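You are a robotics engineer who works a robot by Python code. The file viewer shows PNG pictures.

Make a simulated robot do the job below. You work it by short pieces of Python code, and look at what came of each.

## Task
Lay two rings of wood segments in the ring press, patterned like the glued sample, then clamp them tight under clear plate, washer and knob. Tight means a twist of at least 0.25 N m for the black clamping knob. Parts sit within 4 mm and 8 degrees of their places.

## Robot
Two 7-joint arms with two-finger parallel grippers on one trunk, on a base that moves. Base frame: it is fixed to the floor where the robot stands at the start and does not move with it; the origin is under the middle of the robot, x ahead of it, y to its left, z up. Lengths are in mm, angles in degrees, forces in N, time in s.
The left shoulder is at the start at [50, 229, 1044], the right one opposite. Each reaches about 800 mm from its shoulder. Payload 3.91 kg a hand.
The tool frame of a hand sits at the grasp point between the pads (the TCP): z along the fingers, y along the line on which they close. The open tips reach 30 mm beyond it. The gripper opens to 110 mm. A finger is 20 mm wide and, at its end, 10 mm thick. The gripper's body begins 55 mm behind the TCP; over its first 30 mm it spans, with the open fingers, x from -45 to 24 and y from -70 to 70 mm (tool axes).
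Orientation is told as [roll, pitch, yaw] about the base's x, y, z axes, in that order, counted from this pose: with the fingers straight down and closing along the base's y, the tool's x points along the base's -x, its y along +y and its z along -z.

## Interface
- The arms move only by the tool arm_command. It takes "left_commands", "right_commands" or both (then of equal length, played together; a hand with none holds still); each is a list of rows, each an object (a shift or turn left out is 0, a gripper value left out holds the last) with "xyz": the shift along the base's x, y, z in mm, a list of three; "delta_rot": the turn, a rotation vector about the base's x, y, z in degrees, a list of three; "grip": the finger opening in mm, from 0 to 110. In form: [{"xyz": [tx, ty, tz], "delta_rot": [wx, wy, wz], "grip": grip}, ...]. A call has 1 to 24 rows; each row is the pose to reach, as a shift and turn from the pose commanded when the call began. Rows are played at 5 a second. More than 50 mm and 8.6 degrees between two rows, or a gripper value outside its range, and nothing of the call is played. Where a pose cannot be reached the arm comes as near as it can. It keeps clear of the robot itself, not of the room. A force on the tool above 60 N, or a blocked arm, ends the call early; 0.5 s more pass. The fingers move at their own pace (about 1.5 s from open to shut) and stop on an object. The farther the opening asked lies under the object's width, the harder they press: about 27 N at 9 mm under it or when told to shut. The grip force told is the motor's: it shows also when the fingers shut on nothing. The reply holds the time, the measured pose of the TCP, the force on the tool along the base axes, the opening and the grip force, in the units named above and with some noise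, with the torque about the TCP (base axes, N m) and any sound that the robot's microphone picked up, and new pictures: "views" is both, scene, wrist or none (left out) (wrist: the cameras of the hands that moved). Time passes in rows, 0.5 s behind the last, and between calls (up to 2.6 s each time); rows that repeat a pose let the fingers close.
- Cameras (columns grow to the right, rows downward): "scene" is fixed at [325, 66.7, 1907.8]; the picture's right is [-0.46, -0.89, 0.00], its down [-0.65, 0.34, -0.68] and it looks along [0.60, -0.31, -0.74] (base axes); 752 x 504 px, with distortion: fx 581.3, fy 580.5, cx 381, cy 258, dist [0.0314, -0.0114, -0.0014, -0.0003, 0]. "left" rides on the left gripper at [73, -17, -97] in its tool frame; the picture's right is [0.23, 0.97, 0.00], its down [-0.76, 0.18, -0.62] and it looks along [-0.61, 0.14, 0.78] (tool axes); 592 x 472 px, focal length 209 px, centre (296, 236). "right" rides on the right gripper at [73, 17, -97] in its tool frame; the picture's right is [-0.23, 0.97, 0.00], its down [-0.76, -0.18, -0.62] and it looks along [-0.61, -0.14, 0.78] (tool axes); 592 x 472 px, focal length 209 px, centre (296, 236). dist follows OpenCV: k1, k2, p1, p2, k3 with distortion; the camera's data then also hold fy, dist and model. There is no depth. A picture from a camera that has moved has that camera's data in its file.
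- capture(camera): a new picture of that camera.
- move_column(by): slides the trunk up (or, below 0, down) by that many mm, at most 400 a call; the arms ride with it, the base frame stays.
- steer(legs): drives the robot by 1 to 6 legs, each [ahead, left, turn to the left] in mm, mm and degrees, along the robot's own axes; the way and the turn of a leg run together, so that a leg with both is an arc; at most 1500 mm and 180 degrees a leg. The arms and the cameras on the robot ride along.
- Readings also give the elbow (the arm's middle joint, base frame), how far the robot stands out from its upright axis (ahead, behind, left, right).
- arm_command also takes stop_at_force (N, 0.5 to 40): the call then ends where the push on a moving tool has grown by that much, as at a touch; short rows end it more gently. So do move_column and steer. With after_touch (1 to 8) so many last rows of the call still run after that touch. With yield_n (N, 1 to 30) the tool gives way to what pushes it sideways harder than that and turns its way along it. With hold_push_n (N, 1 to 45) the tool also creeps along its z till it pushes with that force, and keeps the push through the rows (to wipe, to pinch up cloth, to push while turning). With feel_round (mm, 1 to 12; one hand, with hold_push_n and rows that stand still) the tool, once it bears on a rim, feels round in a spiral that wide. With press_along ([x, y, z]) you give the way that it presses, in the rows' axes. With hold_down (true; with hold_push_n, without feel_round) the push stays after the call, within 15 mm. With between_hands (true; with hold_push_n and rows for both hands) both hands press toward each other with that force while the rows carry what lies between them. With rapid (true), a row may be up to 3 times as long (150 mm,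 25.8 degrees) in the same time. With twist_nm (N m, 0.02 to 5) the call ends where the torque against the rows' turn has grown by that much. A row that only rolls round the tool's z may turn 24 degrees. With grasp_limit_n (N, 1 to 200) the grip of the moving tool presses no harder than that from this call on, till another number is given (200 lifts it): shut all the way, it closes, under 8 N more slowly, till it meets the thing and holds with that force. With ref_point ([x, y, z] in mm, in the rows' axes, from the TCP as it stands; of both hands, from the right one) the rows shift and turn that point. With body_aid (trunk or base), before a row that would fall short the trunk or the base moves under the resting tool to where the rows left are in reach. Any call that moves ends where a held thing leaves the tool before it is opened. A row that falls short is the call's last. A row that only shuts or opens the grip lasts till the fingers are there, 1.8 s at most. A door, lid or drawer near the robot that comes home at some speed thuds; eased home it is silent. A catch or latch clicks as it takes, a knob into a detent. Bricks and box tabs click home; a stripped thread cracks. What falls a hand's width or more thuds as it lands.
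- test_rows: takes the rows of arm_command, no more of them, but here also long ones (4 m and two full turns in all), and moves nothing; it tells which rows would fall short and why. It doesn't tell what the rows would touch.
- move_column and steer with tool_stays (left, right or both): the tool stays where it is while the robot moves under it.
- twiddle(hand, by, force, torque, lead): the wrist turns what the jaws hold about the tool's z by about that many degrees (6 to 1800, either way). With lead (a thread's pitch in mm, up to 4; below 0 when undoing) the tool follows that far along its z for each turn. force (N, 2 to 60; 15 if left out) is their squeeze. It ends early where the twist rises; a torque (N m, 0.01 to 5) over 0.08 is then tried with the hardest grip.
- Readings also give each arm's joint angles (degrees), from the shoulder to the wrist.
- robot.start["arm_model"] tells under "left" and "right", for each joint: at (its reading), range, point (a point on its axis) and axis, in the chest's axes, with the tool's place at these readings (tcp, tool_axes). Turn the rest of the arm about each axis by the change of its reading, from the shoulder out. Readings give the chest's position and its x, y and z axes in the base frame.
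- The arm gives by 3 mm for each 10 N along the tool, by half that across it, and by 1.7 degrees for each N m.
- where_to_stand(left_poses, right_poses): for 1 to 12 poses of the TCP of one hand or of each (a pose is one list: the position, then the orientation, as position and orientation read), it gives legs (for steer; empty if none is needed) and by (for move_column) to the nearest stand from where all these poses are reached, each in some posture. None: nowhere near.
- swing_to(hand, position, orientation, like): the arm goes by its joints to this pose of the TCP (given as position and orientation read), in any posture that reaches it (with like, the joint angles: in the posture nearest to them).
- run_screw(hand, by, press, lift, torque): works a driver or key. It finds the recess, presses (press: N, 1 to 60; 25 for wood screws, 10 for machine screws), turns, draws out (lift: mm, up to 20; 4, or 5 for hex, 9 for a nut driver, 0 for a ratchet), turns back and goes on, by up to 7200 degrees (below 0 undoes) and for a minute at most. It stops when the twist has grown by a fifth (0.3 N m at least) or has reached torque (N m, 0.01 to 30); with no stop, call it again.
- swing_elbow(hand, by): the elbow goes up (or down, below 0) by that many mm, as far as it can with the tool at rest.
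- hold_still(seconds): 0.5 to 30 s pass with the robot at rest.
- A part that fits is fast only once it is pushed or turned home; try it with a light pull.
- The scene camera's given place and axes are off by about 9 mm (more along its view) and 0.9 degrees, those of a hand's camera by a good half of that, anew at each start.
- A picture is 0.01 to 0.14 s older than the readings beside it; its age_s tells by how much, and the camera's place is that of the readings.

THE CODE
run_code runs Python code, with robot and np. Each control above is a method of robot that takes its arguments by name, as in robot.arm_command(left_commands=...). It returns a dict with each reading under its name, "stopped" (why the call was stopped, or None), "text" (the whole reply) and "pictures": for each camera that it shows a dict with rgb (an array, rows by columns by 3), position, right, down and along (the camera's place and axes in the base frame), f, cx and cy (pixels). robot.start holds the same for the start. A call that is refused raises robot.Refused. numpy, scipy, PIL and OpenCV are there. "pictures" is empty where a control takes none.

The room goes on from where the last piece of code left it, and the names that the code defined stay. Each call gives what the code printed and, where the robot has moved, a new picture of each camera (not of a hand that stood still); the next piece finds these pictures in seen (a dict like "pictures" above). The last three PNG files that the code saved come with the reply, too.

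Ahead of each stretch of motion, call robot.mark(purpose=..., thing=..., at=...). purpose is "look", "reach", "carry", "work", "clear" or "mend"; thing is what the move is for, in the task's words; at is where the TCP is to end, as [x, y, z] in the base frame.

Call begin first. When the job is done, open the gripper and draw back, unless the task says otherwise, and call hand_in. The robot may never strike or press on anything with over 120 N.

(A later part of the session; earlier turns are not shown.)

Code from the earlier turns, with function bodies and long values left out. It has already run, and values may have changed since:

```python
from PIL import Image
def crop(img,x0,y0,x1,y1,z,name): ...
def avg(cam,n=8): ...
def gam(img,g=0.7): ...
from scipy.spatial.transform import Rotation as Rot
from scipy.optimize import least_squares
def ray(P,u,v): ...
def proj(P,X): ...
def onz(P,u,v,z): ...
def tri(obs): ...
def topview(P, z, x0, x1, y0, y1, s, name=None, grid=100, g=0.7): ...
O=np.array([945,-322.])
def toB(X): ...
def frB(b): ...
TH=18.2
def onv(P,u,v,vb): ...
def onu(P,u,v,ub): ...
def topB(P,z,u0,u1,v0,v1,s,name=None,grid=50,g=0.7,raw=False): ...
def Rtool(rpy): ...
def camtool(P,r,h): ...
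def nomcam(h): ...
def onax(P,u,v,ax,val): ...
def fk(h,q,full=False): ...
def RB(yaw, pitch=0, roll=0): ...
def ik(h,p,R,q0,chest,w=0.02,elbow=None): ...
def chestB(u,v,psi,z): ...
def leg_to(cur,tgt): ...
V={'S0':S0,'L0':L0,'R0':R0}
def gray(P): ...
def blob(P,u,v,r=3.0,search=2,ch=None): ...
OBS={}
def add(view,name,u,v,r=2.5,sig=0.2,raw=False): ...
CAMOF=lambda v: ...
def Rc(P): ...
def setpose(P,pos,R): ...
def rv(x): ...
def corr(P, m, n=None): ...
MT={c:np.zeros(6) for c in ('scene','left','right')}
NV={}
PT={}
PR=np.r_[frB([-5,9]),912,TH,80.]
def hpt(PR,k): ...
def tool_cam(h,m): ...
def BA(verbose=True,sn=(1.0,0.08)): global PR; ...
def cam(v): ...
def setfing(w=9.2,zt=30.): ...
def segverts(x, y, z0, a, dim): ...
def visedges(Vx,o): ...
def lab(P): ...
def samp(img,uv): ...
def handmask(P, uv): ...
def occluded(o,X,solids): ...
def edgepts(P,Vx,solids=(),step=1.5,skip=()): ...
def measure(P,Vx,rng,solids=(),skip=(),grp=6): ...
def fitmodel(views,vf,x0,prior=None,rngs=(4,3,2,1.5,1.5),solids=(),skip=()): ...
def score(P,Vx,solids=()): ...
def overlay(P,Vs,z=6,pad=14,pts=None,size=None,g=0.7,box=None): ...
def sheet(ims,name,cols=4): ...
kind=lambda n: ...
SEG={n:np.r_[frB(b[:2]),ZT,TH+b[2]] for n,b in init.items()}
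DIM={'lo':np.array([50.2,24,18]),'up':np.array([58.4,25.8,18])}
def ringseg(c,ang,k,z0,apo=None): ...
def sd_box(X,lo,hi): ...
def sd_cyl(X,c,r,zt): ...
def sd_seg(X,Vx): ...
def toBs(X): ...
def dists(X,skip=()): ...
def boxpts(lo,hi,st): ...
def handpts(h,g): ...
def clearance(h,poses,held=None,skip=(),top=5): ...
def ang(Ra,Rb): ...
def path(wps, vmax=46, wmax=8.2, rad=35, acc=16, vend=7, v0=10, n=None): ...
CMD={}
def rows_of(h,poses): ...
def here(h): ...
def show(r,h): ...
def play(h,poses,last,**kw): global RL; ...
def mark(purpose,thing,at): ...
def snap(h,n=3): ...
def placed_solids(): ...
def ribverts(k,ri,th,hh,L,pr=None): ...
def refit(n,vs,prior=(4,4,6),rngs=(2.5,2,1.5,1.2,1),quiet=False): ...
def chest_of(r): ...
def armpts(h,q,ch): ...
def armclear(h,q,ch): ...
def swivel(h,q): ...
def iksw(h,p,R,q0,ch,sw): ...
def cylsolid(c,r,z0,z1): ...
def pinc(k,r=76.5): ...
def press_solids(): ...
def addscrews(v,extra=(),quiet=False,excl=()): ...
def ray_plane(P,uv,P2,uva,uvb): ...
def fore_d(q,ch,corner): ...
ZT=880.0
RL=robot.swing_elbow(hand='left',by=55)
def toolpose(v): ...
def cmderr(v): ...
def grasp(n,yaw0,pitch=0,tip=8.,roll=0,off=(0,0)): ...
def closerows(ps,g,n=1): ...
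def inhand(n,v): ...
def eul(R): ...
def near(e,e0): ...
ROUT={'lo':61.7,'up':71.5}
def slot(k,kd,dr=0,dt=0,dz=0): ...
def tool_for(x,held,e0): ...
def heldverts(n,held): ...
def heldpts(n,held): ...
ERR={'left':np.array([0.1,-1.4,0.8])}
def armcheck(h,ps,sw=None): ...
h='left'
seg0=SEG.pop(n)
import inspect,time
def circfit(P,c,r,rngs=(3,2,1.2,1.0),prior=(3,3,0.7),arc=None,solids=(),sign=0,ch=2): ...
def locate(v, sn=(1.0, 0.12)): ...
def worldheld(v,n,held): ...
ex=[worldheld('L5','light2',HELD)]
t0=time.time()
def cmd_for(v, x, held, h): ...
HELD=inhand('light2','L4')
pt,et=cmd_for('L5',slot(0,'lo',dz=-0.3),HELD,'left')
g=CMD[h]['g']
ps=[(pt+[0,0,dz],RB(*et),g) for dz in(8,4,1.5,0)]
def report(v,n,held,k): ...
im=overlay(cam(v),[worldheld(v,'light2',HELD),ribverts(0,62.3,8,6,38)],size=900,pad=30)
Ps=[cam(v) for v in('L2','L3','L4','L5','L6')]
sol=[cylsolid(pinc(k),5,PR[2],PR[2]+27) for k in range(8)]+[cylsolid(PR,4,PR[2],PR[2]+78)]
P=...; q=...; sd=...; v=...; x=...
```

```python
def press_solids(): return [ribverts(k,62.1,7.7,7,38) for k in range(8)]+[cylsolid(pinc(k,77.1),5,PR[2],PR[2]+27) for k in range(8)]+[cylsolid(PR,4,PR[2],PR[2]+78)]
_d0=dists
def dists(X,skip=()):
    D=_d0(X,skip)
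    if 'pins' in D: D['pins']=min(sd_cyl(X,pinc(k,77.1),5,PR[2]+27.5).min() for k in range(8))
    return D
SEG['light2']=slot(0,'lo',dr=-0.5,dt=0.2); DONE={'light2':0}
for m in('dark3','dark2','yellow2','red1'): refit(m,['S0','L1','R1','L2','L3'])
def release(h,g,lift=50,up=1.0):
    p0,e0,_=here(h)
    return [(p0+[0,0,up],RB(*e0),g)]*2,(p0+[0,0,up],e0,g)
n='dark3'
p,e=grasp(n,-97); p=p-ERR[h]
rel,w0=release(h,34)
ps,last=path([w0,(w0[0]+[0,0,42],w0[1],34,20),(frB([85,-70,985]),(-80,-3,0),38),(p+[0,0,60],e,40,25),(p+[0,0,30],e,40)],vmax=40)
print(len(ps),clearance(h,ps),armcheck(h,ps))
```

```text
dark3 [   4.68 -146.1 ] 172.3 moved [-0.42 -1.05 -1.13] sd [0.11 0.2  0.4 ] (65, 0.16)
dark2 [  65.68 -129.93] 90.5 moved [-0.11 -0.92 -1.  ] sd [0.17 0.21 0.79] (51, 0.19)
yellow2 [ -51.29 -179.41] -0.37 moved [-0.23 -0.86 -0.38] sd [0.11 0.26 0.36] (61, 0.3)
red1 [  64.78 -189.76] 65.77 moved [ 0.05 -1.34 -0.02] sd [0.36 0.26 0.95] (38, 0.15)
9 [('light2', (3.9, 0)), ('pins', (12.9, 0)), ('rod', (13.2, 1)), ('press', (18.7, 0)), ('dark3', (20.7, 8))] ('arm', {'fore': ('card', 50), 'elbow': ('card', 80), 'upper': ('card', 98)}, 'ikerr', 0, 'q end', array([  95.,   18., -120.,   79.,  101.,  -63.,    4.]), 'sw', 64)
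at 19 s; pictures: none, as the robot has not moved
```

```python
with np.printoptions(precision=2):
    for m,vs in [('yellow2',['S0','L1','L2','L3','L5','L6']),('dark3',['S0','L1','L2','L3','L4']),('dark2',['S0','L1','L2','L3','L4']),('light2',['S0','L1','L2','L3'])]:
        x0=SEG[m] if m!='light2' else np.r_[frB([169.8,34.9]),ZT,TH+23.4]
        x,sd,q=fitmodel([cam(v) for v in vs],lambda x:segverts(*x[:4],x[4:]),np.r_[x0,DIM[kind(m)]],prior=[10,10,10,10,5,5,5],rngs=(2,1.5,1.2,1),solids=press_solids()+[cylsolid(PR,70,ZT,PR[2])])
        print(m,toB(x[:3]),x[3]-TH,x[4:],sd,q)
    for v in('L3','L4','L5','L6','L2'):
        P=cam(v); A=np.arange(0,360,5); f=circfit(P,PR[:3],91,prior=(.1,.1,3),arc=A)
        print(v,f and (f[0]-np.r_[PR[:2],0],f[1:]))
    print(PR)
mark('clear','light wood segment',w0[0]+[0,0,42])
play(h,rel,np.r_[w0[0],w0[1],34])
mark('reach','dark wood segment',p)
play(h,ps,last); v=snap(h)
```

```text
yellow2 [ -51.33 -179.93  878.68] 0.6306877515100595 [58.77 25.35 18.31] [0.09 0.33 0.23 0.34 0.44 0.2  0.26] (71, 0.12)
dark3 [   4.94 -145.83  878.29] 173.22572203699482 [49.02 23.95 19.34] [0.08 0.33 0.36 0.4  0.38 0.18 0.35] (63, 0.09)
dark2 [  65.99 -129.97  878.02] 91.70354966678227 [50.38 23.99 19.  ] [0.2  0.38 0.31 0.74 0.33 0.68 0.35] (52, 0.11)
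light2 [169.44  35.07 879.19] 23.450853660311868 [50.73 24.24 17.67] [0.18 0.1  0.46 0.4  0.27 0.18 0.44] (65, 0.09)
L3 (array([ 0.01,  0.82, 91.15]), (0.18337166645657768, 0.5416666666666666, 10.709800720214844))
L4 None
L5 (array([-0.01,  0.63, 90.89]), (0.09652696099962575, 0.7361111111111112, 13.2033109664917))
L6 (array([ 0.01,  0.6 , 90.86]), (0.13876736542559093, 0.6527777777777778, 12.064412117004395))
L2 (array([-0.21,  0.17, 91.17]), (0.17627172908313385, 0.75, 14.791022300720215))
[ 978.27 -312.43  895.9    18.24   82.6 ]
t 19.3 stop None B [ 83.   15.2 936.5] d [0.2 0.8 0.9] rpy [ -0.2   6.1 -67.6] F [-0.7, -0.3, -0.1] open 34.0 gf 0.1 q [97.5, 44.2, -125.3, 94.7, 96.5, -65.2, 23.8] elbow [  80.6  255.9 1277.4] chest z 1256.1
   >> left joints allow a turn about the tool's z of: [190.0, -150.0]
t 21.7 stop None B [   3.8 -144.5  947.6] d [-1.2 -0.2  0.4] rpy [ -0.2   0.1 -97.7] F [0.1, 0.0, 0.4] open 40.0 gf 0.1 q [92.5, 19.3, -116.4, 79.3, 97.8, -65.5, 4.9] elbow [  46.6  126.1 1260.4] chest z 1256.1
   >> left joints allow a turn about the tool's z of: [170.0, -170.0]
view L7
at 22 s; pictures: scene, left
```

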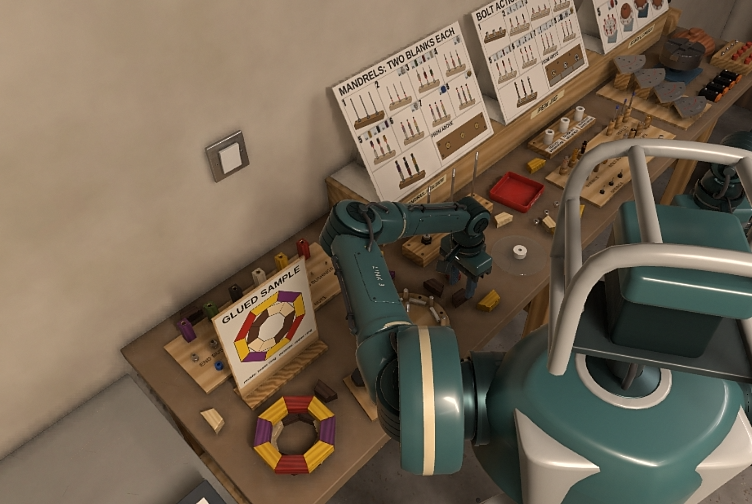

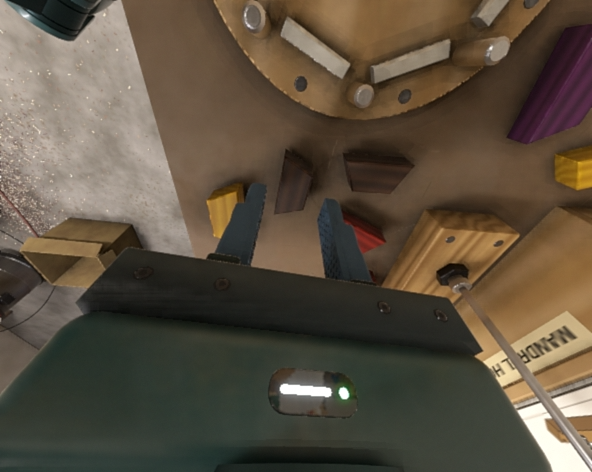

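```python
def addm(v,quiet=True):
    P=cam(v); sol=placed_solids()
    for nm in('m1','m2'):
        f=circfit(P,PT[nm],3.0,solids=sol,sign=1,prior=(3,3,0.3),rngs=(2.5,1.5,1.2,1.0))
        if f is None or f[2]<0.9 or f[1]>0.22 or f[3]<5 or abs(f[0][2]-3)>0.7: OBS.pop((v,nm),None); continue
        OBS[(v,nm)]=(proj(P,np.r_[f[0][:2],PT[nm][2]])[0],0.25)
        if not quiet: print(nm,(f[0]-np.r_[PT[nm][:2],0]).round(2),f[1:])
def reg(v,extra=(),ba=False,quiet=False):
    NV.pop(v,None); addscrews(v,extra,quiet=True); locate(v); addscrews(v,extra,quiet=True); r=locate(v)
    if ba: BA(1)
    if not quiet:
        with np.printoptions(precision=2): print(v,[n for w,n in OBS if w==v],r,'cmderr',cmderr(v))
reg('L7'); addm('L7',False); BA(1); reg('L7')
def setZT(z):
    global ZT
    ZT=z
    for n in SEG:
        if n not in DONE: SEG[n][2]=ZT
with np.printoptions(precision=2):
    for m,vs in [('yellow2',['S0','L1','L2','L3','L5','L6','L7']),('dark3',['S0','L1','L2','L3','L4','L7']),('dark2',['S0','L1','L2','L3','L4','L7']),('purple1',['S0','L2','L7'])]:
        x,sd,q=fitmodel([cam(v) for v in vs],lambda x:segverts(*x[:4],x[4:]),np.r_[SEG[m][:2],PR[2]-18,SEG[m][3],DIM[kind(m)]],prior=[10,10,10,10,5,5,5],rngs=(2,1.5,1.2,1),solids=press_solids()+[cylsolid(PR,70,ZT,PR[2])])
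        print(m,toB(x[:3]),x[3]-TH,x[4:],sd,q)
setZT(PR[2]-17.8)
sheet([refit('dark3',['L7']),refit('dark2',['L7']),refit('purple1',['L7'])],'a.png',3)
```

```text
L7 ['h5', 'h6'] (array([0.34, 0.32, 0.4 , 0.12, 0.12, 0.09]), 0.09388149110520772) cmderr (array([ 0.35, -0.36, -0.06]), array([ 0.27,  0.16, -0.  ]))
m1 [-0.3  0.4  3.6] (0.09192199142787506, 1.0, 18.209796905517578)
m2 [-0.9  0.3  3.6] (0.06424286342994677, 1.0, 19.724254608154297)
scene [-6.88 -4.44  2.77  0.63 -0.69  0.39] +- [4.58 3.95 3.42 0.17 0.2  0.16]
left [ 1.21  1.53 -2.11 -0.37  0.19 -0.1 ] +- [0.35 0.36 0.67 0.08 0.08 0.11]
right [-1.    1.2   7.16  0.3  -0.33 -0.21] +- [0.51 0.59 0.6  0.21 0.16 0.14]
press [ 977.96 -312.53  895.73   18.21   82.7 ] [ 34.27  -1.3  895.73] +- [0.54 0.51 0.89 0.12 0.21] cost 33.1
L7 ['h5', 'h6', 'm1', 'm2'] (array([0.33, 0.32, 0.4 , 0.12, 0.12, 0.09]), 0.08378736326173453) cmderr (array([-0.04, -0.66, -0.14]), array([0.26, 0.17, 0.01]))
yellow2 [ -51.83 -180.06  878.48] 0.674964134478568 [58.63 25.37 18.36] [0.09 0.27 0.21 0.31 0.41 0.19 0.26] (97, 0.13)
dark3 [   4.51 -145.94  878.3 ] 172.87917481407686 [49.41 23.84 19.13] [0.07 0.21 0.35 0.3  0.33 0.14 0.39] (84, 0.12)
dark2 [  65.62 -129.7   877.95] 91.66901754285527 [50.18 23.38 18.85] [0.13 0.12 0.23 0.32 0.24 0.19 0.26] (81, 0.12)
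purple1 [167.3  -64.6  878.18] 189.45661606843558 [58.72 24.92 18.94] [0.37 0.14 1.01 0.67 0.23 0.43 0.82] (60, 0.14)
dark3 [   4.59 -146.49] 172.75 moved [ 0.04 -0.39  0.45] sd [0.1  0.18 0.36] (23, 0.05)
dark2 [  65.99 -130.2 ] 91.71 moved [ 0.38 -0.16  1.21] sd [0.14 0.11 0.41] (33, 0.12)
purple1 [169.15 -64.96] 188.82 moved [1.72 0.38 0.51] sd [0.07 0.1  0.23] (39, 0.13)
at 22 s; pictures: a.png
```

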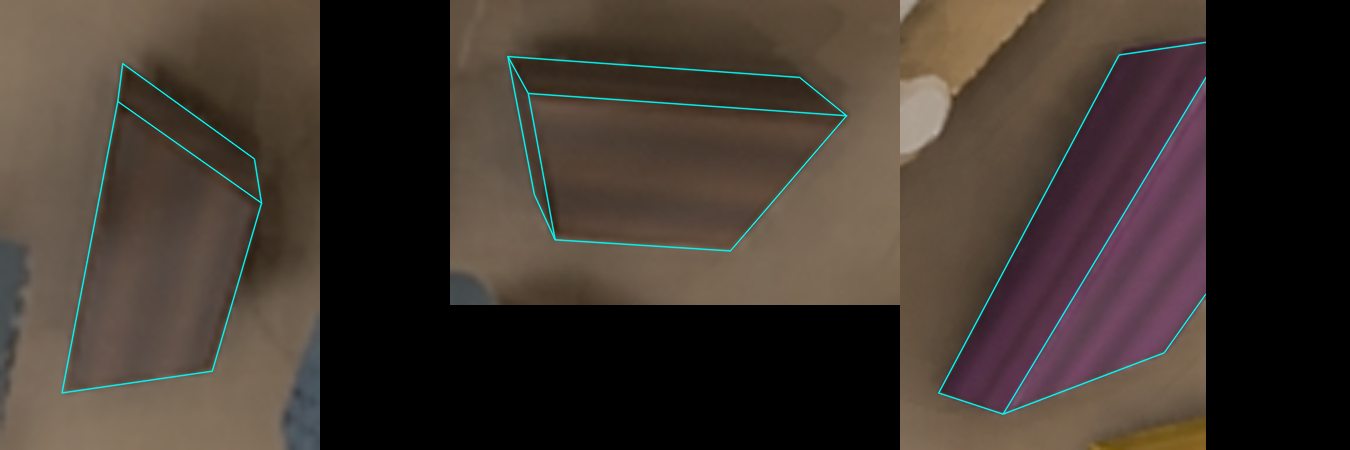

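```python
DIM={'lo':np.array([50.2,24,18.2]),'up':np.array([58.6,25.6,18.2])}
setZT(PR[2]-17.1); BZ=0.9
def slot(k,kd,dr=0,dt=0,dz=0):
    a=PR[3]+45*k+(22.5 if kd=='lo' else 0); n=np.array([np.cos(np.radians(a)),np.sin(np.radians(a))]); t=np.array([-n[1],n[0]])
    return np.r_[PR[:2]+n*(ROUT[kd]-DIM[kd][1]/2+dr)+t*dt,PR[2]+BZ+(0 if kd=='lo' else 18.0)+dz,a]
ROUT['lo']=61.6
SEG['light2']=slot(0,'lo',dr=-0.4,dt=0.2)
def pick(h,n,v,gopen,pitch=0,tip=9.5,roll=0,off=(0,0),go=True,skip=()):
    p,e=grasp(n,CMD[h]['e'][0],pitch,tip,roll,off); dp,dr=cmderr(v); p=p-dp-[0,0,0.3]; e=e-[dr[2],0,0]
    up=min(14,0.5*(CMD[h]['p'][2]-p[2]))
    ps,last=path([here(h),(p+[0,0,up],e,gopen,8),(p,e,gopen)],vmax=25,vend=4)
    print(len(ps),clearance(h,[(a+dp,b,c) for a,b,c in ps],skip=skip),armcheck(h,ps))
    if not go: return
    gc=DIM[kind(n)][1]-11; ps=closerows(ps,gc,2); last[6]=gc
    play(h,ps,last); return snap(h)
def measure_held(n,v,name='a.png'):
    global HELD
    reg(v); im=refit(n,[v],prior=(3,3,4),rngs=(3,2,1.5,1.2,1)); HELD=inhand(n,v)
    with np.printoptions(precision=2): print('held',HELD[0],'rot',Rot.from_matrix(HELD[1]).as_euler('ZYX',degrees=True))
    Image.fromarray(im).save(name)
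refit('dark3',['L7'])
v=pick('left','dark3','L7',38)
measure_held('dark3',v)
```

```text
dark3 [   4.58 -146.03] 172.71 moved [-0.16  0.44 -0.04] sd [0.1  0.19 0.4 ] (23, 0.06)
4 [('dark3', (7.0, 3)), ('bench', (9.2, 3)), ('red1', (11.5, 3)), ('yellow2', (12.9, 3)), ('dark2', (14.0, 3))] ('arm', {'fore': ('card', 107), 'elbow': ('card', 77), 'upper': ('card', 95)}, 'ikerr', 0, 'q end', array([  89.,   18., -117.,   77.,   96.,  -63.,    5.]), 'sw', 68)
t 23.7 stop None B [   3.9 -145.4  918.1] d [-0.9 -0.3  0.1] rpy [ -0.3   0.1 -97.3] F [-0.3, 0.5, -0.9] open 22.8 gf 26.6 q [88.9, 18.1, -116.9, 76.4, 96.0, -63.4, 4.9] elbow [  40.7  120.5 1241.4] chest z 1256.1
   >> left joints allow a turn about the tool's z of: [170.0, -170.0]
view L8
L8 ['h5', 'h6'] (array([0.26, 0.26, 0.3 , 0.12, 0.12, 0.08]), 0.02905364301108193) cmderr (array([ 0.92, -0.53,  0.1 ]), array([0.11, 0.16, 0.13]))
dark3 [   5.93 -146.05] 173.44 moved [1.29 0.4  0.73] sd [0.2  0.18 0.66] (22, 0.08)
held [ 0.1   0.47 39.44] rot [ -90.61   -0.13 -179.86]
at 24 s; pictures: scene, left, a.png
```

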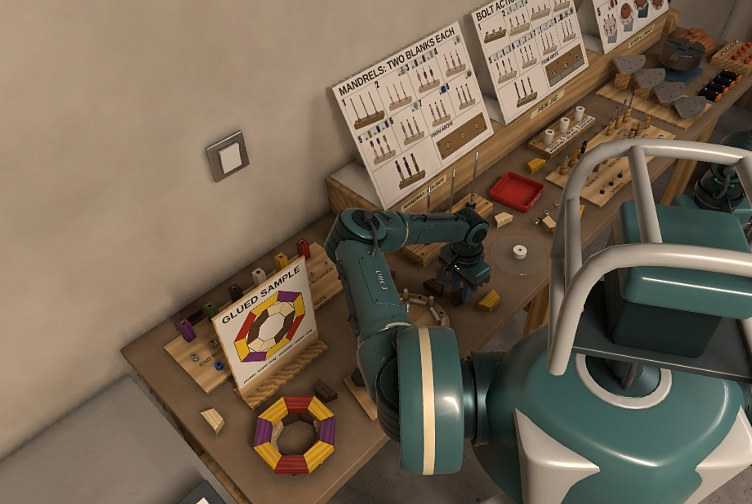

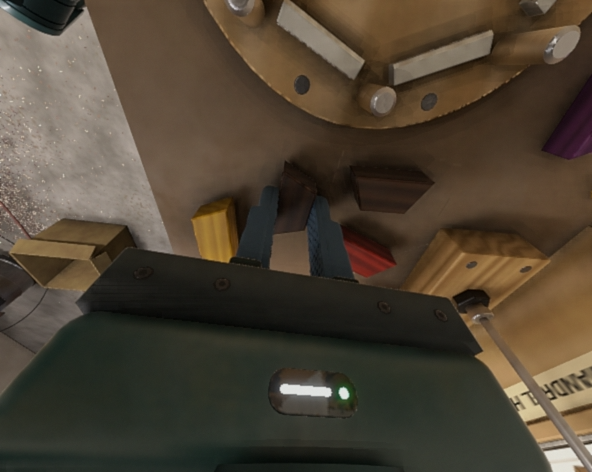

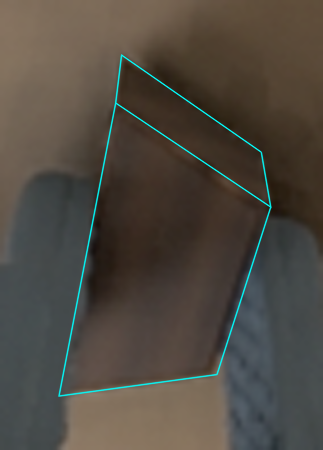

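```python
def square(held,ky=0.3):
    c,R=held; y=R[:,0]; sg=np.sign(y[1]); nx=np.array([0,sg,0.]); z=R[:,2]-nx*(nx@R[:,2]); z/=np.linalg.norm(z)
    return np.array([c[0],c[1]*ky,c[2]]),np.c_[nx,np.cross(z,nx),z]
def carry(h,n,k,vias=(),hov=13,dr=0,lift=58,over=None,go=True,vmax=42,liftdir=(0,0),yaw0=None,skip=()):
    global HELD
    kd=kind(n); p0,e0,g=here(h); err=ERR[h]
    eref=np.array([e0[0] if yaw0 is None else yaw0,0,0])
    pt,et=tool_for(slot(k,kd,dz=hov,dr=dr),HELD,eref); pt=pt-err
    over=over if over is not None else (38-hov if kd=='lo' else 30-hov)
    pl=p0+np.r_[frB(liftdir)-O,lift]; pts=[pl]+[frB(w) for w in vias]+[pt+[0,0,over]]
    d=np.r_[0,np.cumsum([np.linalg.norm(a-b) for a,b in zip(pts[:-1],pts[1:])])]; d/=d[-1]
    wps=[here(h)]+[(p,e0+(et-e0)*t,g,22 if i in(0,len(pts)-1) else 45) for i,(p,t) in enumerate(zip(pts,d))]+[(pt,et,g)]
    ps,last=path(wps,vmax=vmax)
    print(len(ps),'to yaw',et,clearance(h,[(a+err,b,c) for a,b,c in ps],heldpts(n,HELD),skip=('bench',n)+tuple(skip)),armcheck(h,ps))
    if not go: return
    mark('carry',NAME(n),pt-[0,0,hov]); SEG.pop(n,None)
    play(h,ps,last); v=snap(h); ex=[worldheld(v,n,HELD)]; reg(v,ex); report(v,n,HELD,k)
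    return v
NAME=lambda n:n[:-1]+' wood segment'
ERR['left']=np.array([0.4,-0.9,0.4])
HELD=square(HELD)
carry('left','dark3',3,vias=[(-28,-55,985)],go=False)
```

```text
9 to yaw [-112.5   -0.1    0. ] [('pins', (5.6, 8)), ('press', (13.9, 8)), ('red1', (23.2, 0)), ('rod', (23.5, 8)), ('dark2', (24.5, 0))] ('arm', {'fore': ('card', 91), 'elbow': ('card', 79), 'upper': ('card', 97)}, 'ikerr', 0, 'q end', array([  99.,   46., -125.,  116.,   83.,  -62.,    3.]), 'sw', 68)
at 24 s; pictures: none, as the robot has not moved
```

```python
v=carry('left','dark3',3,vias=[(-28,-55,985)])
def placed_report(n,vs,freez=False):
    k=DONE[n]; x0=slot(k,kind(n)); a=np.radians(x0[3]); oth=[segverts(*x,DIM[kind(m)]) for m,x in SEG.items() if m!=n]+press_solids()
    for v in vs:
        if 'held' in V[v]: oth=oth+[V[v]['held']]
    x,sd,q=fitmodel([cam(v) for v in vs],lambda x:segverts(*x[:4],DIM[kind(n)]),np.r_[SEG[n][:2],x0[2],SEG[n][3]],prior=[2,2,2 if freez else 0.01,3],rngs=(2,1.5,1.2,1),solids=oth)
    if sd is None: print(n,'not seen'); return np.zeros((9,9,3),np.uint8)
    d=x-x0
    with np.printoptions(precision=2): print(n,'slot',k,'dr,dt,dz,da',np.array([d[0]*np.cos(a)+d[1]*np.sin(a),-d[0]*np.sin(a)+d[1]*np.cos(a),d[2],d[3]]),'sd',sd,q)
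    if not freez and sd[:2].max()<0.6: SEG[n]=x
    return overlay(cam(vs[-1]),[segverts(*x,DIM[kind(n)])],size=450,pad=12)
BA(1)
i1=placed_report('light2',[v]); placed_report('light2',[v],True)
i2=overlay(cam(v),[worldheld(v,'dark3',HELD)],size=450,pad=12)
sheet([i1,i2],'a.png')
```

```text
9 to yaw [-112.5   -0.1    0. ] [('pins', (5.6, 8)), ('press', (13.9, 8)), ('red1', (23.2, 0)), ('rod', (23.5, 8)), ('dark2', (24.5, 0))] ('arm', {'fore': ('card', 91), 'elbow': ('card', 79), 'upper': ('card', 97)}, 'ikerr', 0, 'q end', array([  99.,   46., -125.,  116.,   83.,  -62.,    3.]), 'sw', 68)
t 25.8 stop None B [-12.3  18.4 949. ] d [-0.3 -0.3  0.3] rpy [  -0.2   -0.1 -112.1] F [-0.9, -0.6, 0.8] open 22.8 gf 26.5 q [98.3, 45.7, -124.5, 116.2, 82.4, -61.8, 3.3] elbow [  81.5  264.3 1282.7] chest z 1262.2
   >> left joints allow a turn about the tool's z of: [170.0, -170.0]
view L9
L9 ['h0', 'h1', 'h2', 'h3', 'h7'] (array([0.27, 0.3 , 0.23, 0.1 , 0.09, 0.05]), 0.09256790030076445) cmderr (array([ 0.2 , -1.04,  1.06]), array([-0.1 ,  0.2 ,  0.23]))
dark3 dr,dt,dz [ 0.33  0.23 13.66] rot [ 0.11 -0.19  0.23] cmderr [ 0.2  -1.04  1.06]
scene [-6.98 -4.45  1.79  0.63 -0.68  0.4 ] +- [4.56 3.95 3.34 0.17 0.2  0.16]
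left [ 1.27  1.54 -2.23 -0.36  0.19 -0.1 ] +- [0.33 0.35 0.66 0.08 0.08 0.1 ]
right [-0.98  1.17  7.15  0.29 -0.33 -0.22] +- [0.51 0.58 0.6  0.21 0.16 0.14]
press [ 977.8  -312.55  895.63   18.2    82.78] [ 34.11  -1.26 895.63] +- [0.48 0.47 0.84 0.11 0.2 ] cost 34.4
light2 slot 0 dr,dt,dz,da [-0.17  0.11 -0.   -0.62] sd [0.11 0.11 0.01 0.39] (34, 0.17)
light2 slot 0 dr,dt,dz,da [ 0.09 -0.34 -0.7  -0.69] sd [0.39 0.19 0.57 0.43] (33, 0.18)
at 26 s; pictures: scene, left, a.png
```

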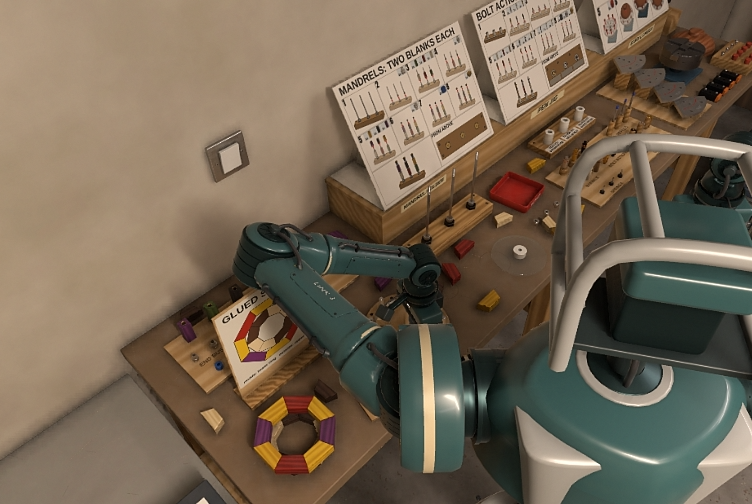

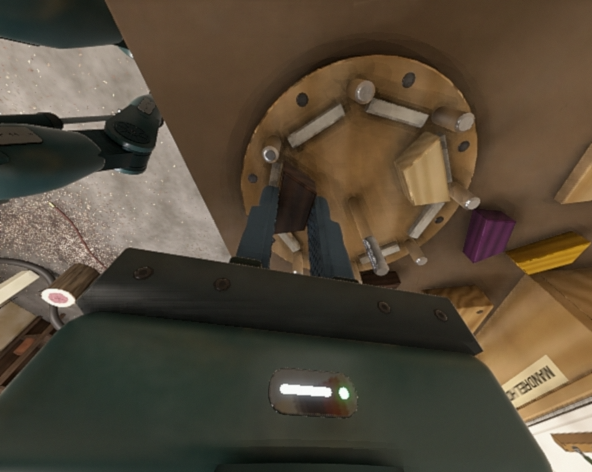

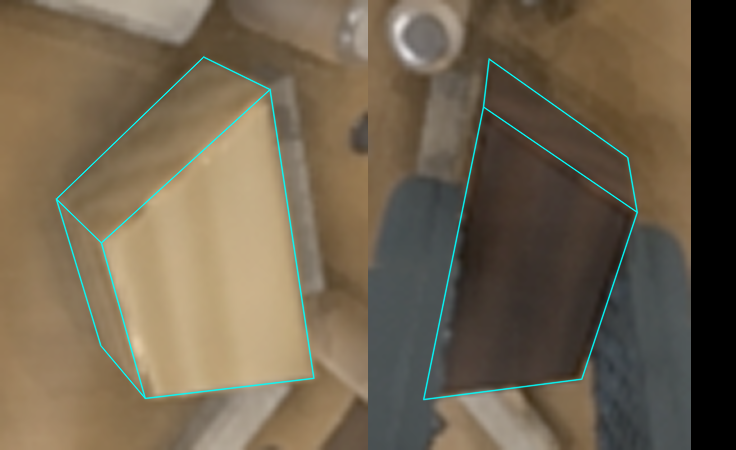

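```python
def place(h,n,k,v,gopen=None,dr=0,dt=0,steps=((0,8),(0,4),(0,1.5),(0,0)),press=0.3,stop=7,opn=True):
    kd=kind(n); g=CMD[h]['g']; ps=[]
    for r_,z_ in steps:
        pt,et=cmd_for(v,slot(k,kd,dr=dr+r_,dt=dt,dz=z_-press),HELD,h); ps.append((pt,RB(*et),g))
    last=np.r_[pt,et,g]
    if opn:
        go=gopen or DIM[kd][1]+9; ps+=[(pt,RB(*et),go)]; last[6]=go
    r=play(h,ps,last,stop_at_force=stop)
    if opn and not r['stopped']:
        SEG[n]=slot(k,kd,dr=dr,dt=dt); DONE[n]=k
    return r
def goto_hover(h,n,yaw0,vias=(),gopen=40,hov=30,pitch=0,roll=0,off=(0,0),lift=42,go=True,vmax=44,tip=9.5,over=30,skip=(),liftdir=(0,0)):
    p,e=grasp(n,yaw0,pitch,tip,roll,off); p=p-ERR[h]; p0,e0,g=here(h)
    pts=[p0+np.r_[frB(liftdir)-O,lift]]+[frB(w) for w in vias]+[p+[0,0,hov+over]]
    d=np.r_[0,np.cumsum([np.linalg.norm(a-b) for a,b in zip(pts[:-1],pts[1:])])]; d/=d[-1]
    wps=[here(h)]+[(q,e0+(e-e0)*t,g+(gopen-g)*t,20 if i in(0,len(pts)-1) else 45) for i,(q,t) in enumerate(zip(pts,d))]+[(p+[0,0,hov],e,gopen)]
    ps,last=path(wps,vmax=vmax)
    cl=clearance(h,[(a+ERR[h],b,c) for a,b,c in ps],skip=skip)
    print(len(ps),'to yaw',e,cl,armcheck(h,ps))
    if not go or cl[0][1][0]<1.5: print('NOT RUN'); return
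    mark('reach',NAME(n),p)
    play(h,ps,last); v=snap(h); reg(v); return v
r=place('left','dark3',3,'L9')
if not r['stopped']: goto_hover('left','dark2',0,vias=[(-18,-72,985)],go=False)
```

```text
t 27.2 stop None B [-12.4  18.2 935. ] d [-0.7 -0.7  0.3] rpy [   0.1    0.5 -112.7] F [-0.3, -0.6, 0.2] open 32.9 gf 0.1 q [96.4, 44.7, -125.1, 114.8, 80.7, -60.9, 3.4] elbow [  85.7  259.5 1276.9] chest z 1262.2
   >> left joints allow a turn about the tool's z of: [170.0, -170.0]
19 to yaw [1.7 0.  0. ] [('dark3', (4.1, 0)), ('rod', (10.6, 2)), ('pins', (14.3, 0)), ('press', (18.7, 0)), ('dark2', (22.8, 18))] ('arm', {'fore': ('card', 89), 'elbow': ('card', 76), 'upper': ('card', 94)}, 'ikerr', 0, 'q end', array([  91.,   24., -116.,   73.,   99.,  -66.,   94.]), 'sw', 68)
NOT RUN
at 27 s; pictures: scene, left
```

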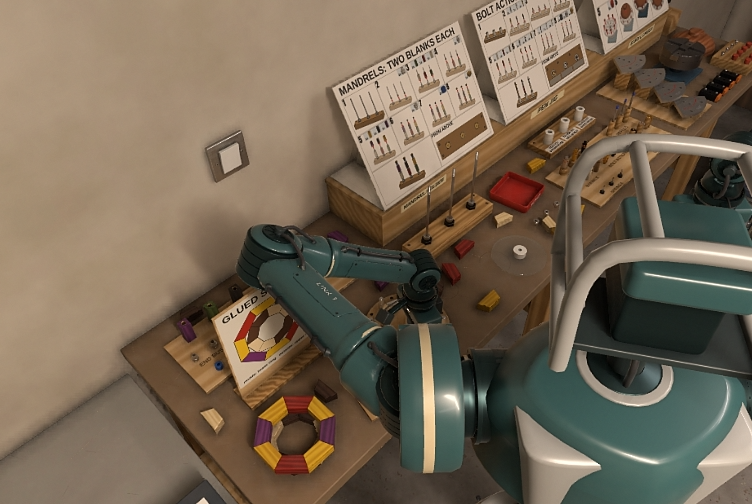

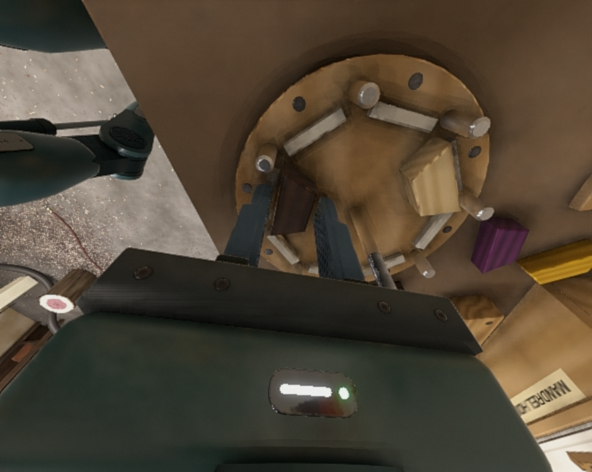

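```python
v=snap('left'); reg(v); placed_report('dark3',[v]); placed_report('light2',[v,'L9'])
v=goto_hover('left','dark2',0,vias=[(-20,-72,985)])
i1=refit('dark2',[v]); sheet([i1],'a.png')
```

```text
view L10
L10 ['h0', 'h1', 'h2', 'h3', 'h4', 'h7'] (array([0.23, 0.25, 0.2 , 0.09, 0.08, 0.04]), 0.2237912793230521) cmderr (array([ 0.99, -0.77,  0.1 ]), array([ 0.28,  0.17, -0.03]))
dark3 slot 3 dr,dt,dz,da [-1.37 -0.62 -0.    0.33] sd [0.13 0.15 0.01 0.55] (28, 0.16)
light2 slot 0 dr,dt,dz,da [-0.15  0.07 -0.   -0.68] sd [0.08 0.08 0.01 0.26] (65, 0.19)
19 to yaw [1.7 0.  0. ] [('dark3', (3.4, 0)), ('rod', (10.9, 2)), ('pins', (14.3, 0)), ('press', (18.7, 0)), ('dark2', (22.8, 18))] ('arm', {'fore': ('card', 89), 'elbow': ('card', 76), 'upper': ('card', 94)}, 'ikerr', 0, 'q end', array([  91.,   24., -116.,   73.,   99.,  -66.,   94.]), 'sw', 68)
t 31.4 stop None B [  66.1 -129.5  948. ] d [ 0.3 -0.2  0.3] rpy [0.3 0.1 1.9] F [0.6, 0.3, -0.7] open 40.1 gf 0.1 q [92.6, 23.0, -118.1, 73.0, 101.1, -65.2, 93.7] elbow [  55.3  146.7 1264.8] chest z 1259.2
   >> left joints allow a turn about the tool's z of: [260.0, -80.0]
view L11
L11 ['h2', 'h4', 'h5', 'h6'] (array([0.32, 0.26, 0.29, 0.09, 0.1 , 0.06]), 0.19462213364766967) cmderr (array([-0.72, -1.96,  0.18]), array([0.08, 0.14, 0.14]))
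dark2 [  65.31 -130.02] 91.85 moved [-0.7  -0.04  0.14] sd [0.18 0.12 0.71] (22, 0.08)
at 31 s; pictures: scene, left, a.png
```

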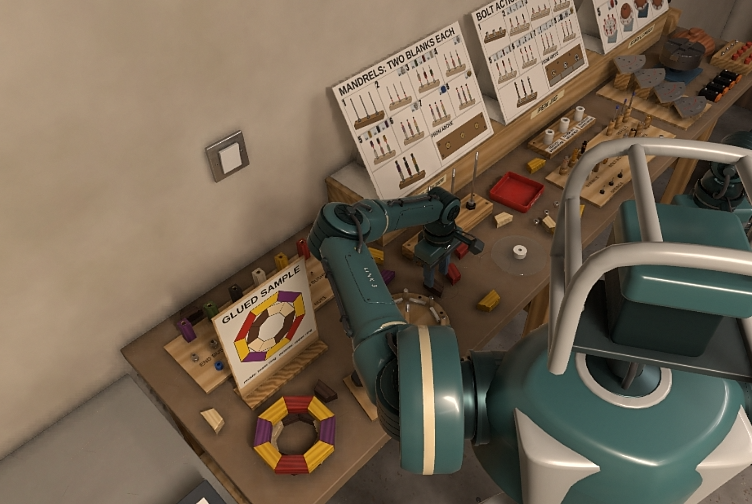

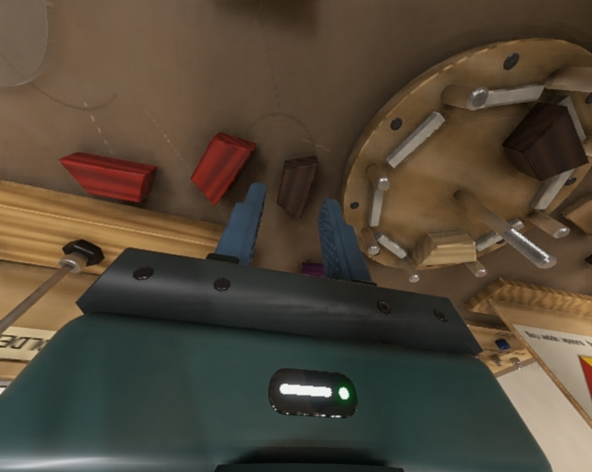

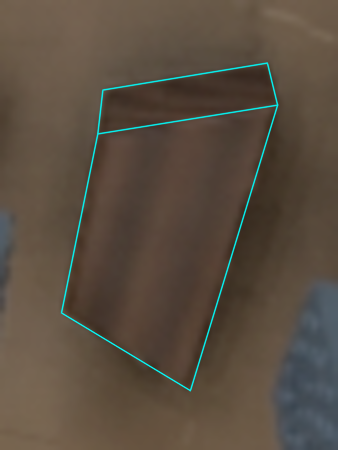

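```python
BA(1); reg('L11')
i1=placed_report('dark3',['L11']); placed_report('dark3',['L10','L11'],True); placed_report('light2',['L9','L10','L11'],True)
refit('dark2',['L11']); 
for m in('red1','red2'): refit(m,['L11'])
v=pick('left','dark2','L11',38)
measure_held('dark2',v)
Image.fromarray(i1).save('b.png')
```

```text
scene [-7.14 -4.35  1.52  0.62 -0.68  0.37] +- [4.57 3.94 3.25 0.17 0.2  0.15]
left [ 1.34  1.55 -2.4  -0.35  0.17 -0.14] +- [0.31 0.33 0.63 0.07 0.07 0.09]
right [-0.99  1.19  7.15  0.3  -0.33 -0.23] +- [0.5  0.58 0.6  0.21 0.15 0.14]
press [ 977.58 -312.48  895.55   18.22   82.78] [ 33.92  -1.13 895.55] +- [0.42 0.41 0.77 0.11 0.19] cost 38.5
L11 ['h2', 'h4', 'h5', 'h6'] (array([0.32, 0.26, 0.29, 0.09, 0.1 , 0.06]), 0.18289608492762) cmderr (array([-0.78, -1.85,  0.08]), array([0.09, 0.15, 0.14]))
dark3 slot 3 dr,dt,dz,da [-1.46 -0.22 -0.   -0.45] sd [0.06 0.11 0.01 0.22] (41, 0.2)
dark3 slot 3 dr,dt,dz,da [-1.36 -0.44 -0.22 -0.3 ] sd [0.06 0.11 0.09 0.21] (65, 0.16)
light2 slot 0 dr,dt,dz,da [-0.12  0.02 -0.16 -0.79] sd [0.13 0.08 0.16 0.22] (87, 0.18)
dark2 [  65.21 -129.92] 91.96 moved [-0.13  0.06  0.11] sd [0.19 0.12 0.73] (22, 0.09)
red1 [  64.48 -189.22] 65.4 moved [-0.46  0.42 -0.37] sd [0.11 0.08 0.26] (29, 0.11)
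red2 [  96.49 -269.21] 183.73 moved [-0.1  -1.71  0.19] sd [0.09 0.1  0.24] (39, 0.09)
4 [('dark2', (7.0, 3)), ('bench', (9.2, 3)), ('red1', (11.0, 3)), ('press', (11.2, 3)), ('pins', (22.0, 1))] ('arm', {'fore': ('m1', 84), 'elbow': ('card', 67), 'upper': ('card', 85)}, 'ikerr', 0, 'q end', array([  89.,   22., -118.,   70.,   99.,  -62.,   93.]), 'sw', 66)
t 33.2 stop None B [  66.2 -129.6  918.1] d [ 0.1 -1.2  0.3] rpy [0.3 0.1 1.9] F [-0.6, -0.4, 0.4] open 22.7 gf 26.2 q [88.9, 22.0, -118.3, 70.3, 99.5, -62.9, 93.0] elbow [  54.7  140.9 1241. ] chest z 1259.1
   >> left joints allow a turn about the tool's z of: [260.0, -80.0]
view L12
L12 ['h4', 'h5', 'h6'] (array([0.28, 0.27, 0.26, 0.12, 0.09, 0.08]), 0.11197714721743068) cmderr (array([-0.35, -1.91, -0.3 ]), array([0.15, 0.07, 0.02]))
dark2 [  65.01 -129.92] 91.75 moved [-0.19 -0.06 -0.21] sd [0.1  0.19 0.57] (18, 0.04)
held [ 0.58  0.1  38.82] rot [ 90.08  -0.17 179.98]
at 33 s; pictures: scene, left, a.png, b.png
```

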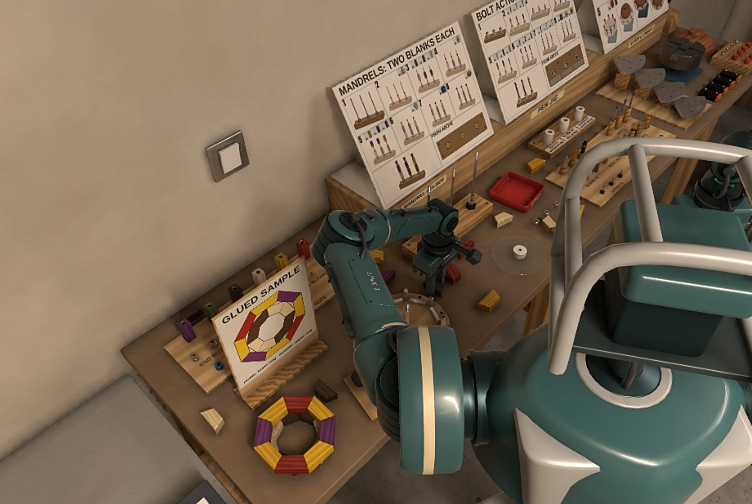

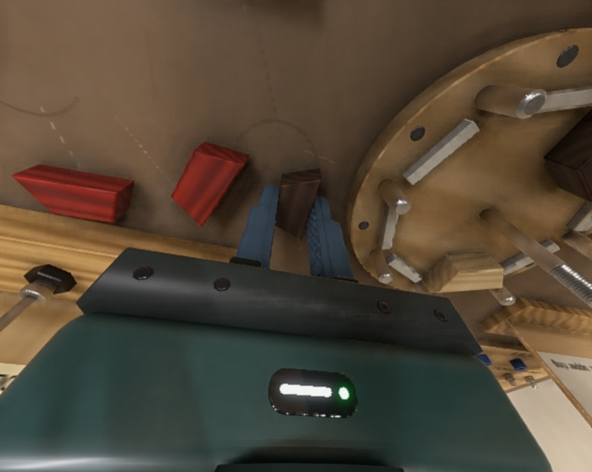

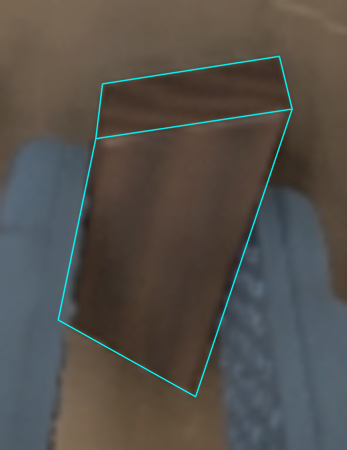

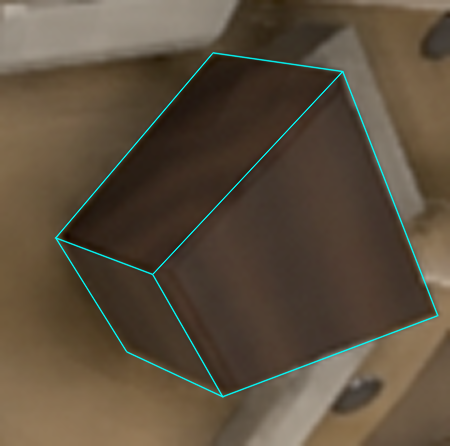

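```python
HELD=square(HELD,0.6); ERR['left']=np.array([0.0,-1.5,0.4])
v=carry('left','dark2',2,vias=[(-22,-45,985),(-22,25,985)],hov=21,dr=2.5)
i1=placed_report('dark3',[v]); i2=overlay(cam(v),[worldheld(v,'dark2',HELD)],size=450,pad=12); sheet([i1,i2],'a.png')
```

```text
10 to yaw [22.5 -0.  -0. ] [('dark3', (2.9, 9)), ('pins', (3.4, 9)), ('press', (21.9, 9)), ('red1', (22.7, 0)), ('rod', (24.5, 7))] ('arm', {'fore': ('card', 83), 'elbow': ('card', 70), 'upper': ('card', 88)}, 'ikerr', 0, 'q end', array([ 104.,   52., -130.,  118.,   84.,  -61.,  132.]), 'sw', 66)
t 35.6 stop None B [ 15.7  49.4 956.7] d [0.4 1.  0.8] rpy [ 0.1 -0.3 22.3] F [0.1, -0.5, -0.3] open 22.7 gf 26.1 q [98.7, 54.3, -123.3, 117.7, 81.9, -64.7, 131.1] elbow [  80.4  312.5 1277.7] chest z 1258.6
   >> left joints allow a turn about the tool's z of: [300.0, -40.0]
view L13
L13 ['h1', 'h2', 'h3', 'h4', 'h5', 'h6', 'h7'] (array([0.24, 0.28, 0.18, 0.09, 0.08, 0.04]), 0.14479386367096936) cmderr (array([ 0.34, -1.54, -0.51]), array([ 0.17, -0.14, -0.22]))
dark2 dr,dt,dz [ 2.27 -0.37 20.09] rot [-0.21 -0.04 -0.22] cmderr [ 0.34 -1.54 -0.51]
dark3 slot 3 dr,dt,dz,da [-1.15 -0.43  0.   -0.47] sd [0.11 0.1  0.01 0.36] (33, 0.14)
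at 36 s; pictures: scene, left, a.png
```

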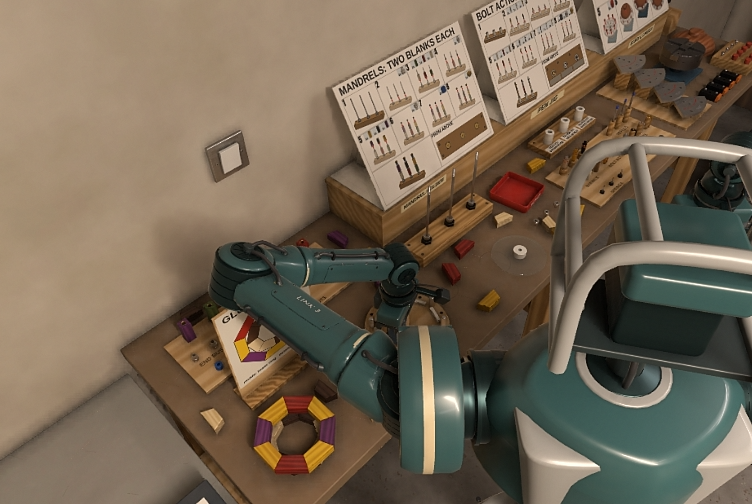

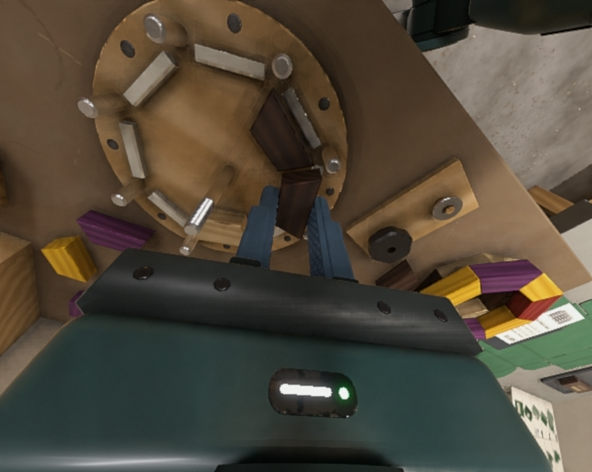

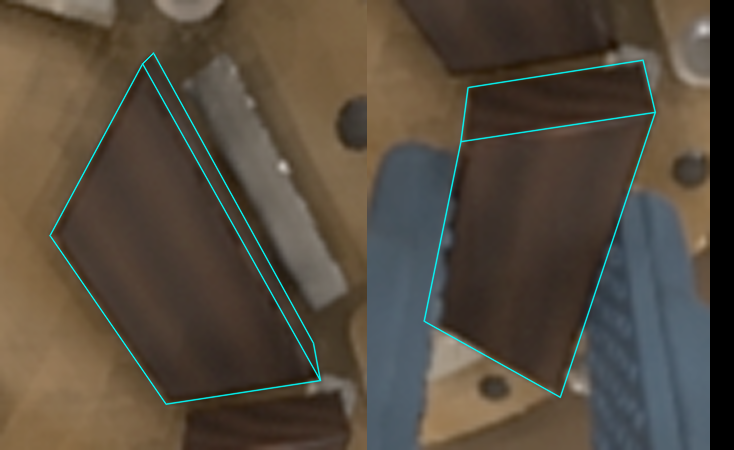

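```python
INS=((2.4,16),(2.2,11.5),(1.2,8.5),(0.5,6),(0.4,3),(0.4,1.2),(0.4,0))
def check_set(h,n,k):
    v=snap(h); ex=[worldheld(v,n,HELD)]; reg(v,ex); report(v,n,HELD,k); V[v]['held']=worldheld(v,n,HELD)
    return v
r=place('left','dark2',2,'L13',dt=-0.2,steps=INS,opn=False)
v=check_set('left','dark2',2)
i1=placed_report('dark3',[v]); i2=overlay(cam(v),[worldheld(v,'dark2',HELD)],size=600,pad=25); sheet([i1,i2],'a.png')
```

```text
t 37.2 stop None B [ 16.2  46.7 937.1] d [ 0.5 -0.   1.6] rpy [-0.1  0.2 22.7] F [-0.7, -0.2, 0.1] open 22.7 gf 25.9 q [95.8, 53.1, -123.6, 115.6, 80.2, -62.3, 131.6] elbow [  82.9  302.5 1266.3] chest z 1258.6
   >> left joints allow a turn about the tool's z of: [300.0, -40.0]
view L14
L14 ['h1', 'h2', 'h3', 'h4', 'h5', 'h6', 'h7'] (array([0.21, 0.25, 0.16, 0.09, 0.08, 0.03]), 0.1775547042942378) cmderr (array([ 0.28, -2.39,  0.96]), array([-0.13, -0.05,  0.09]))
dark2 dr,dt,dz [-0.32  0.57  1.18] rot [0.26 0.17 0.31] cmderr [ 0.28 -2.39  0.96]
dark3 slot 3 dr,dt,dz,da [-0.44 -0.17 -0.    0.88] sd [0.08 0.15 0.01 0.41] (27, 0.11)
at 37 s; pictures: scene, left, a.png
```

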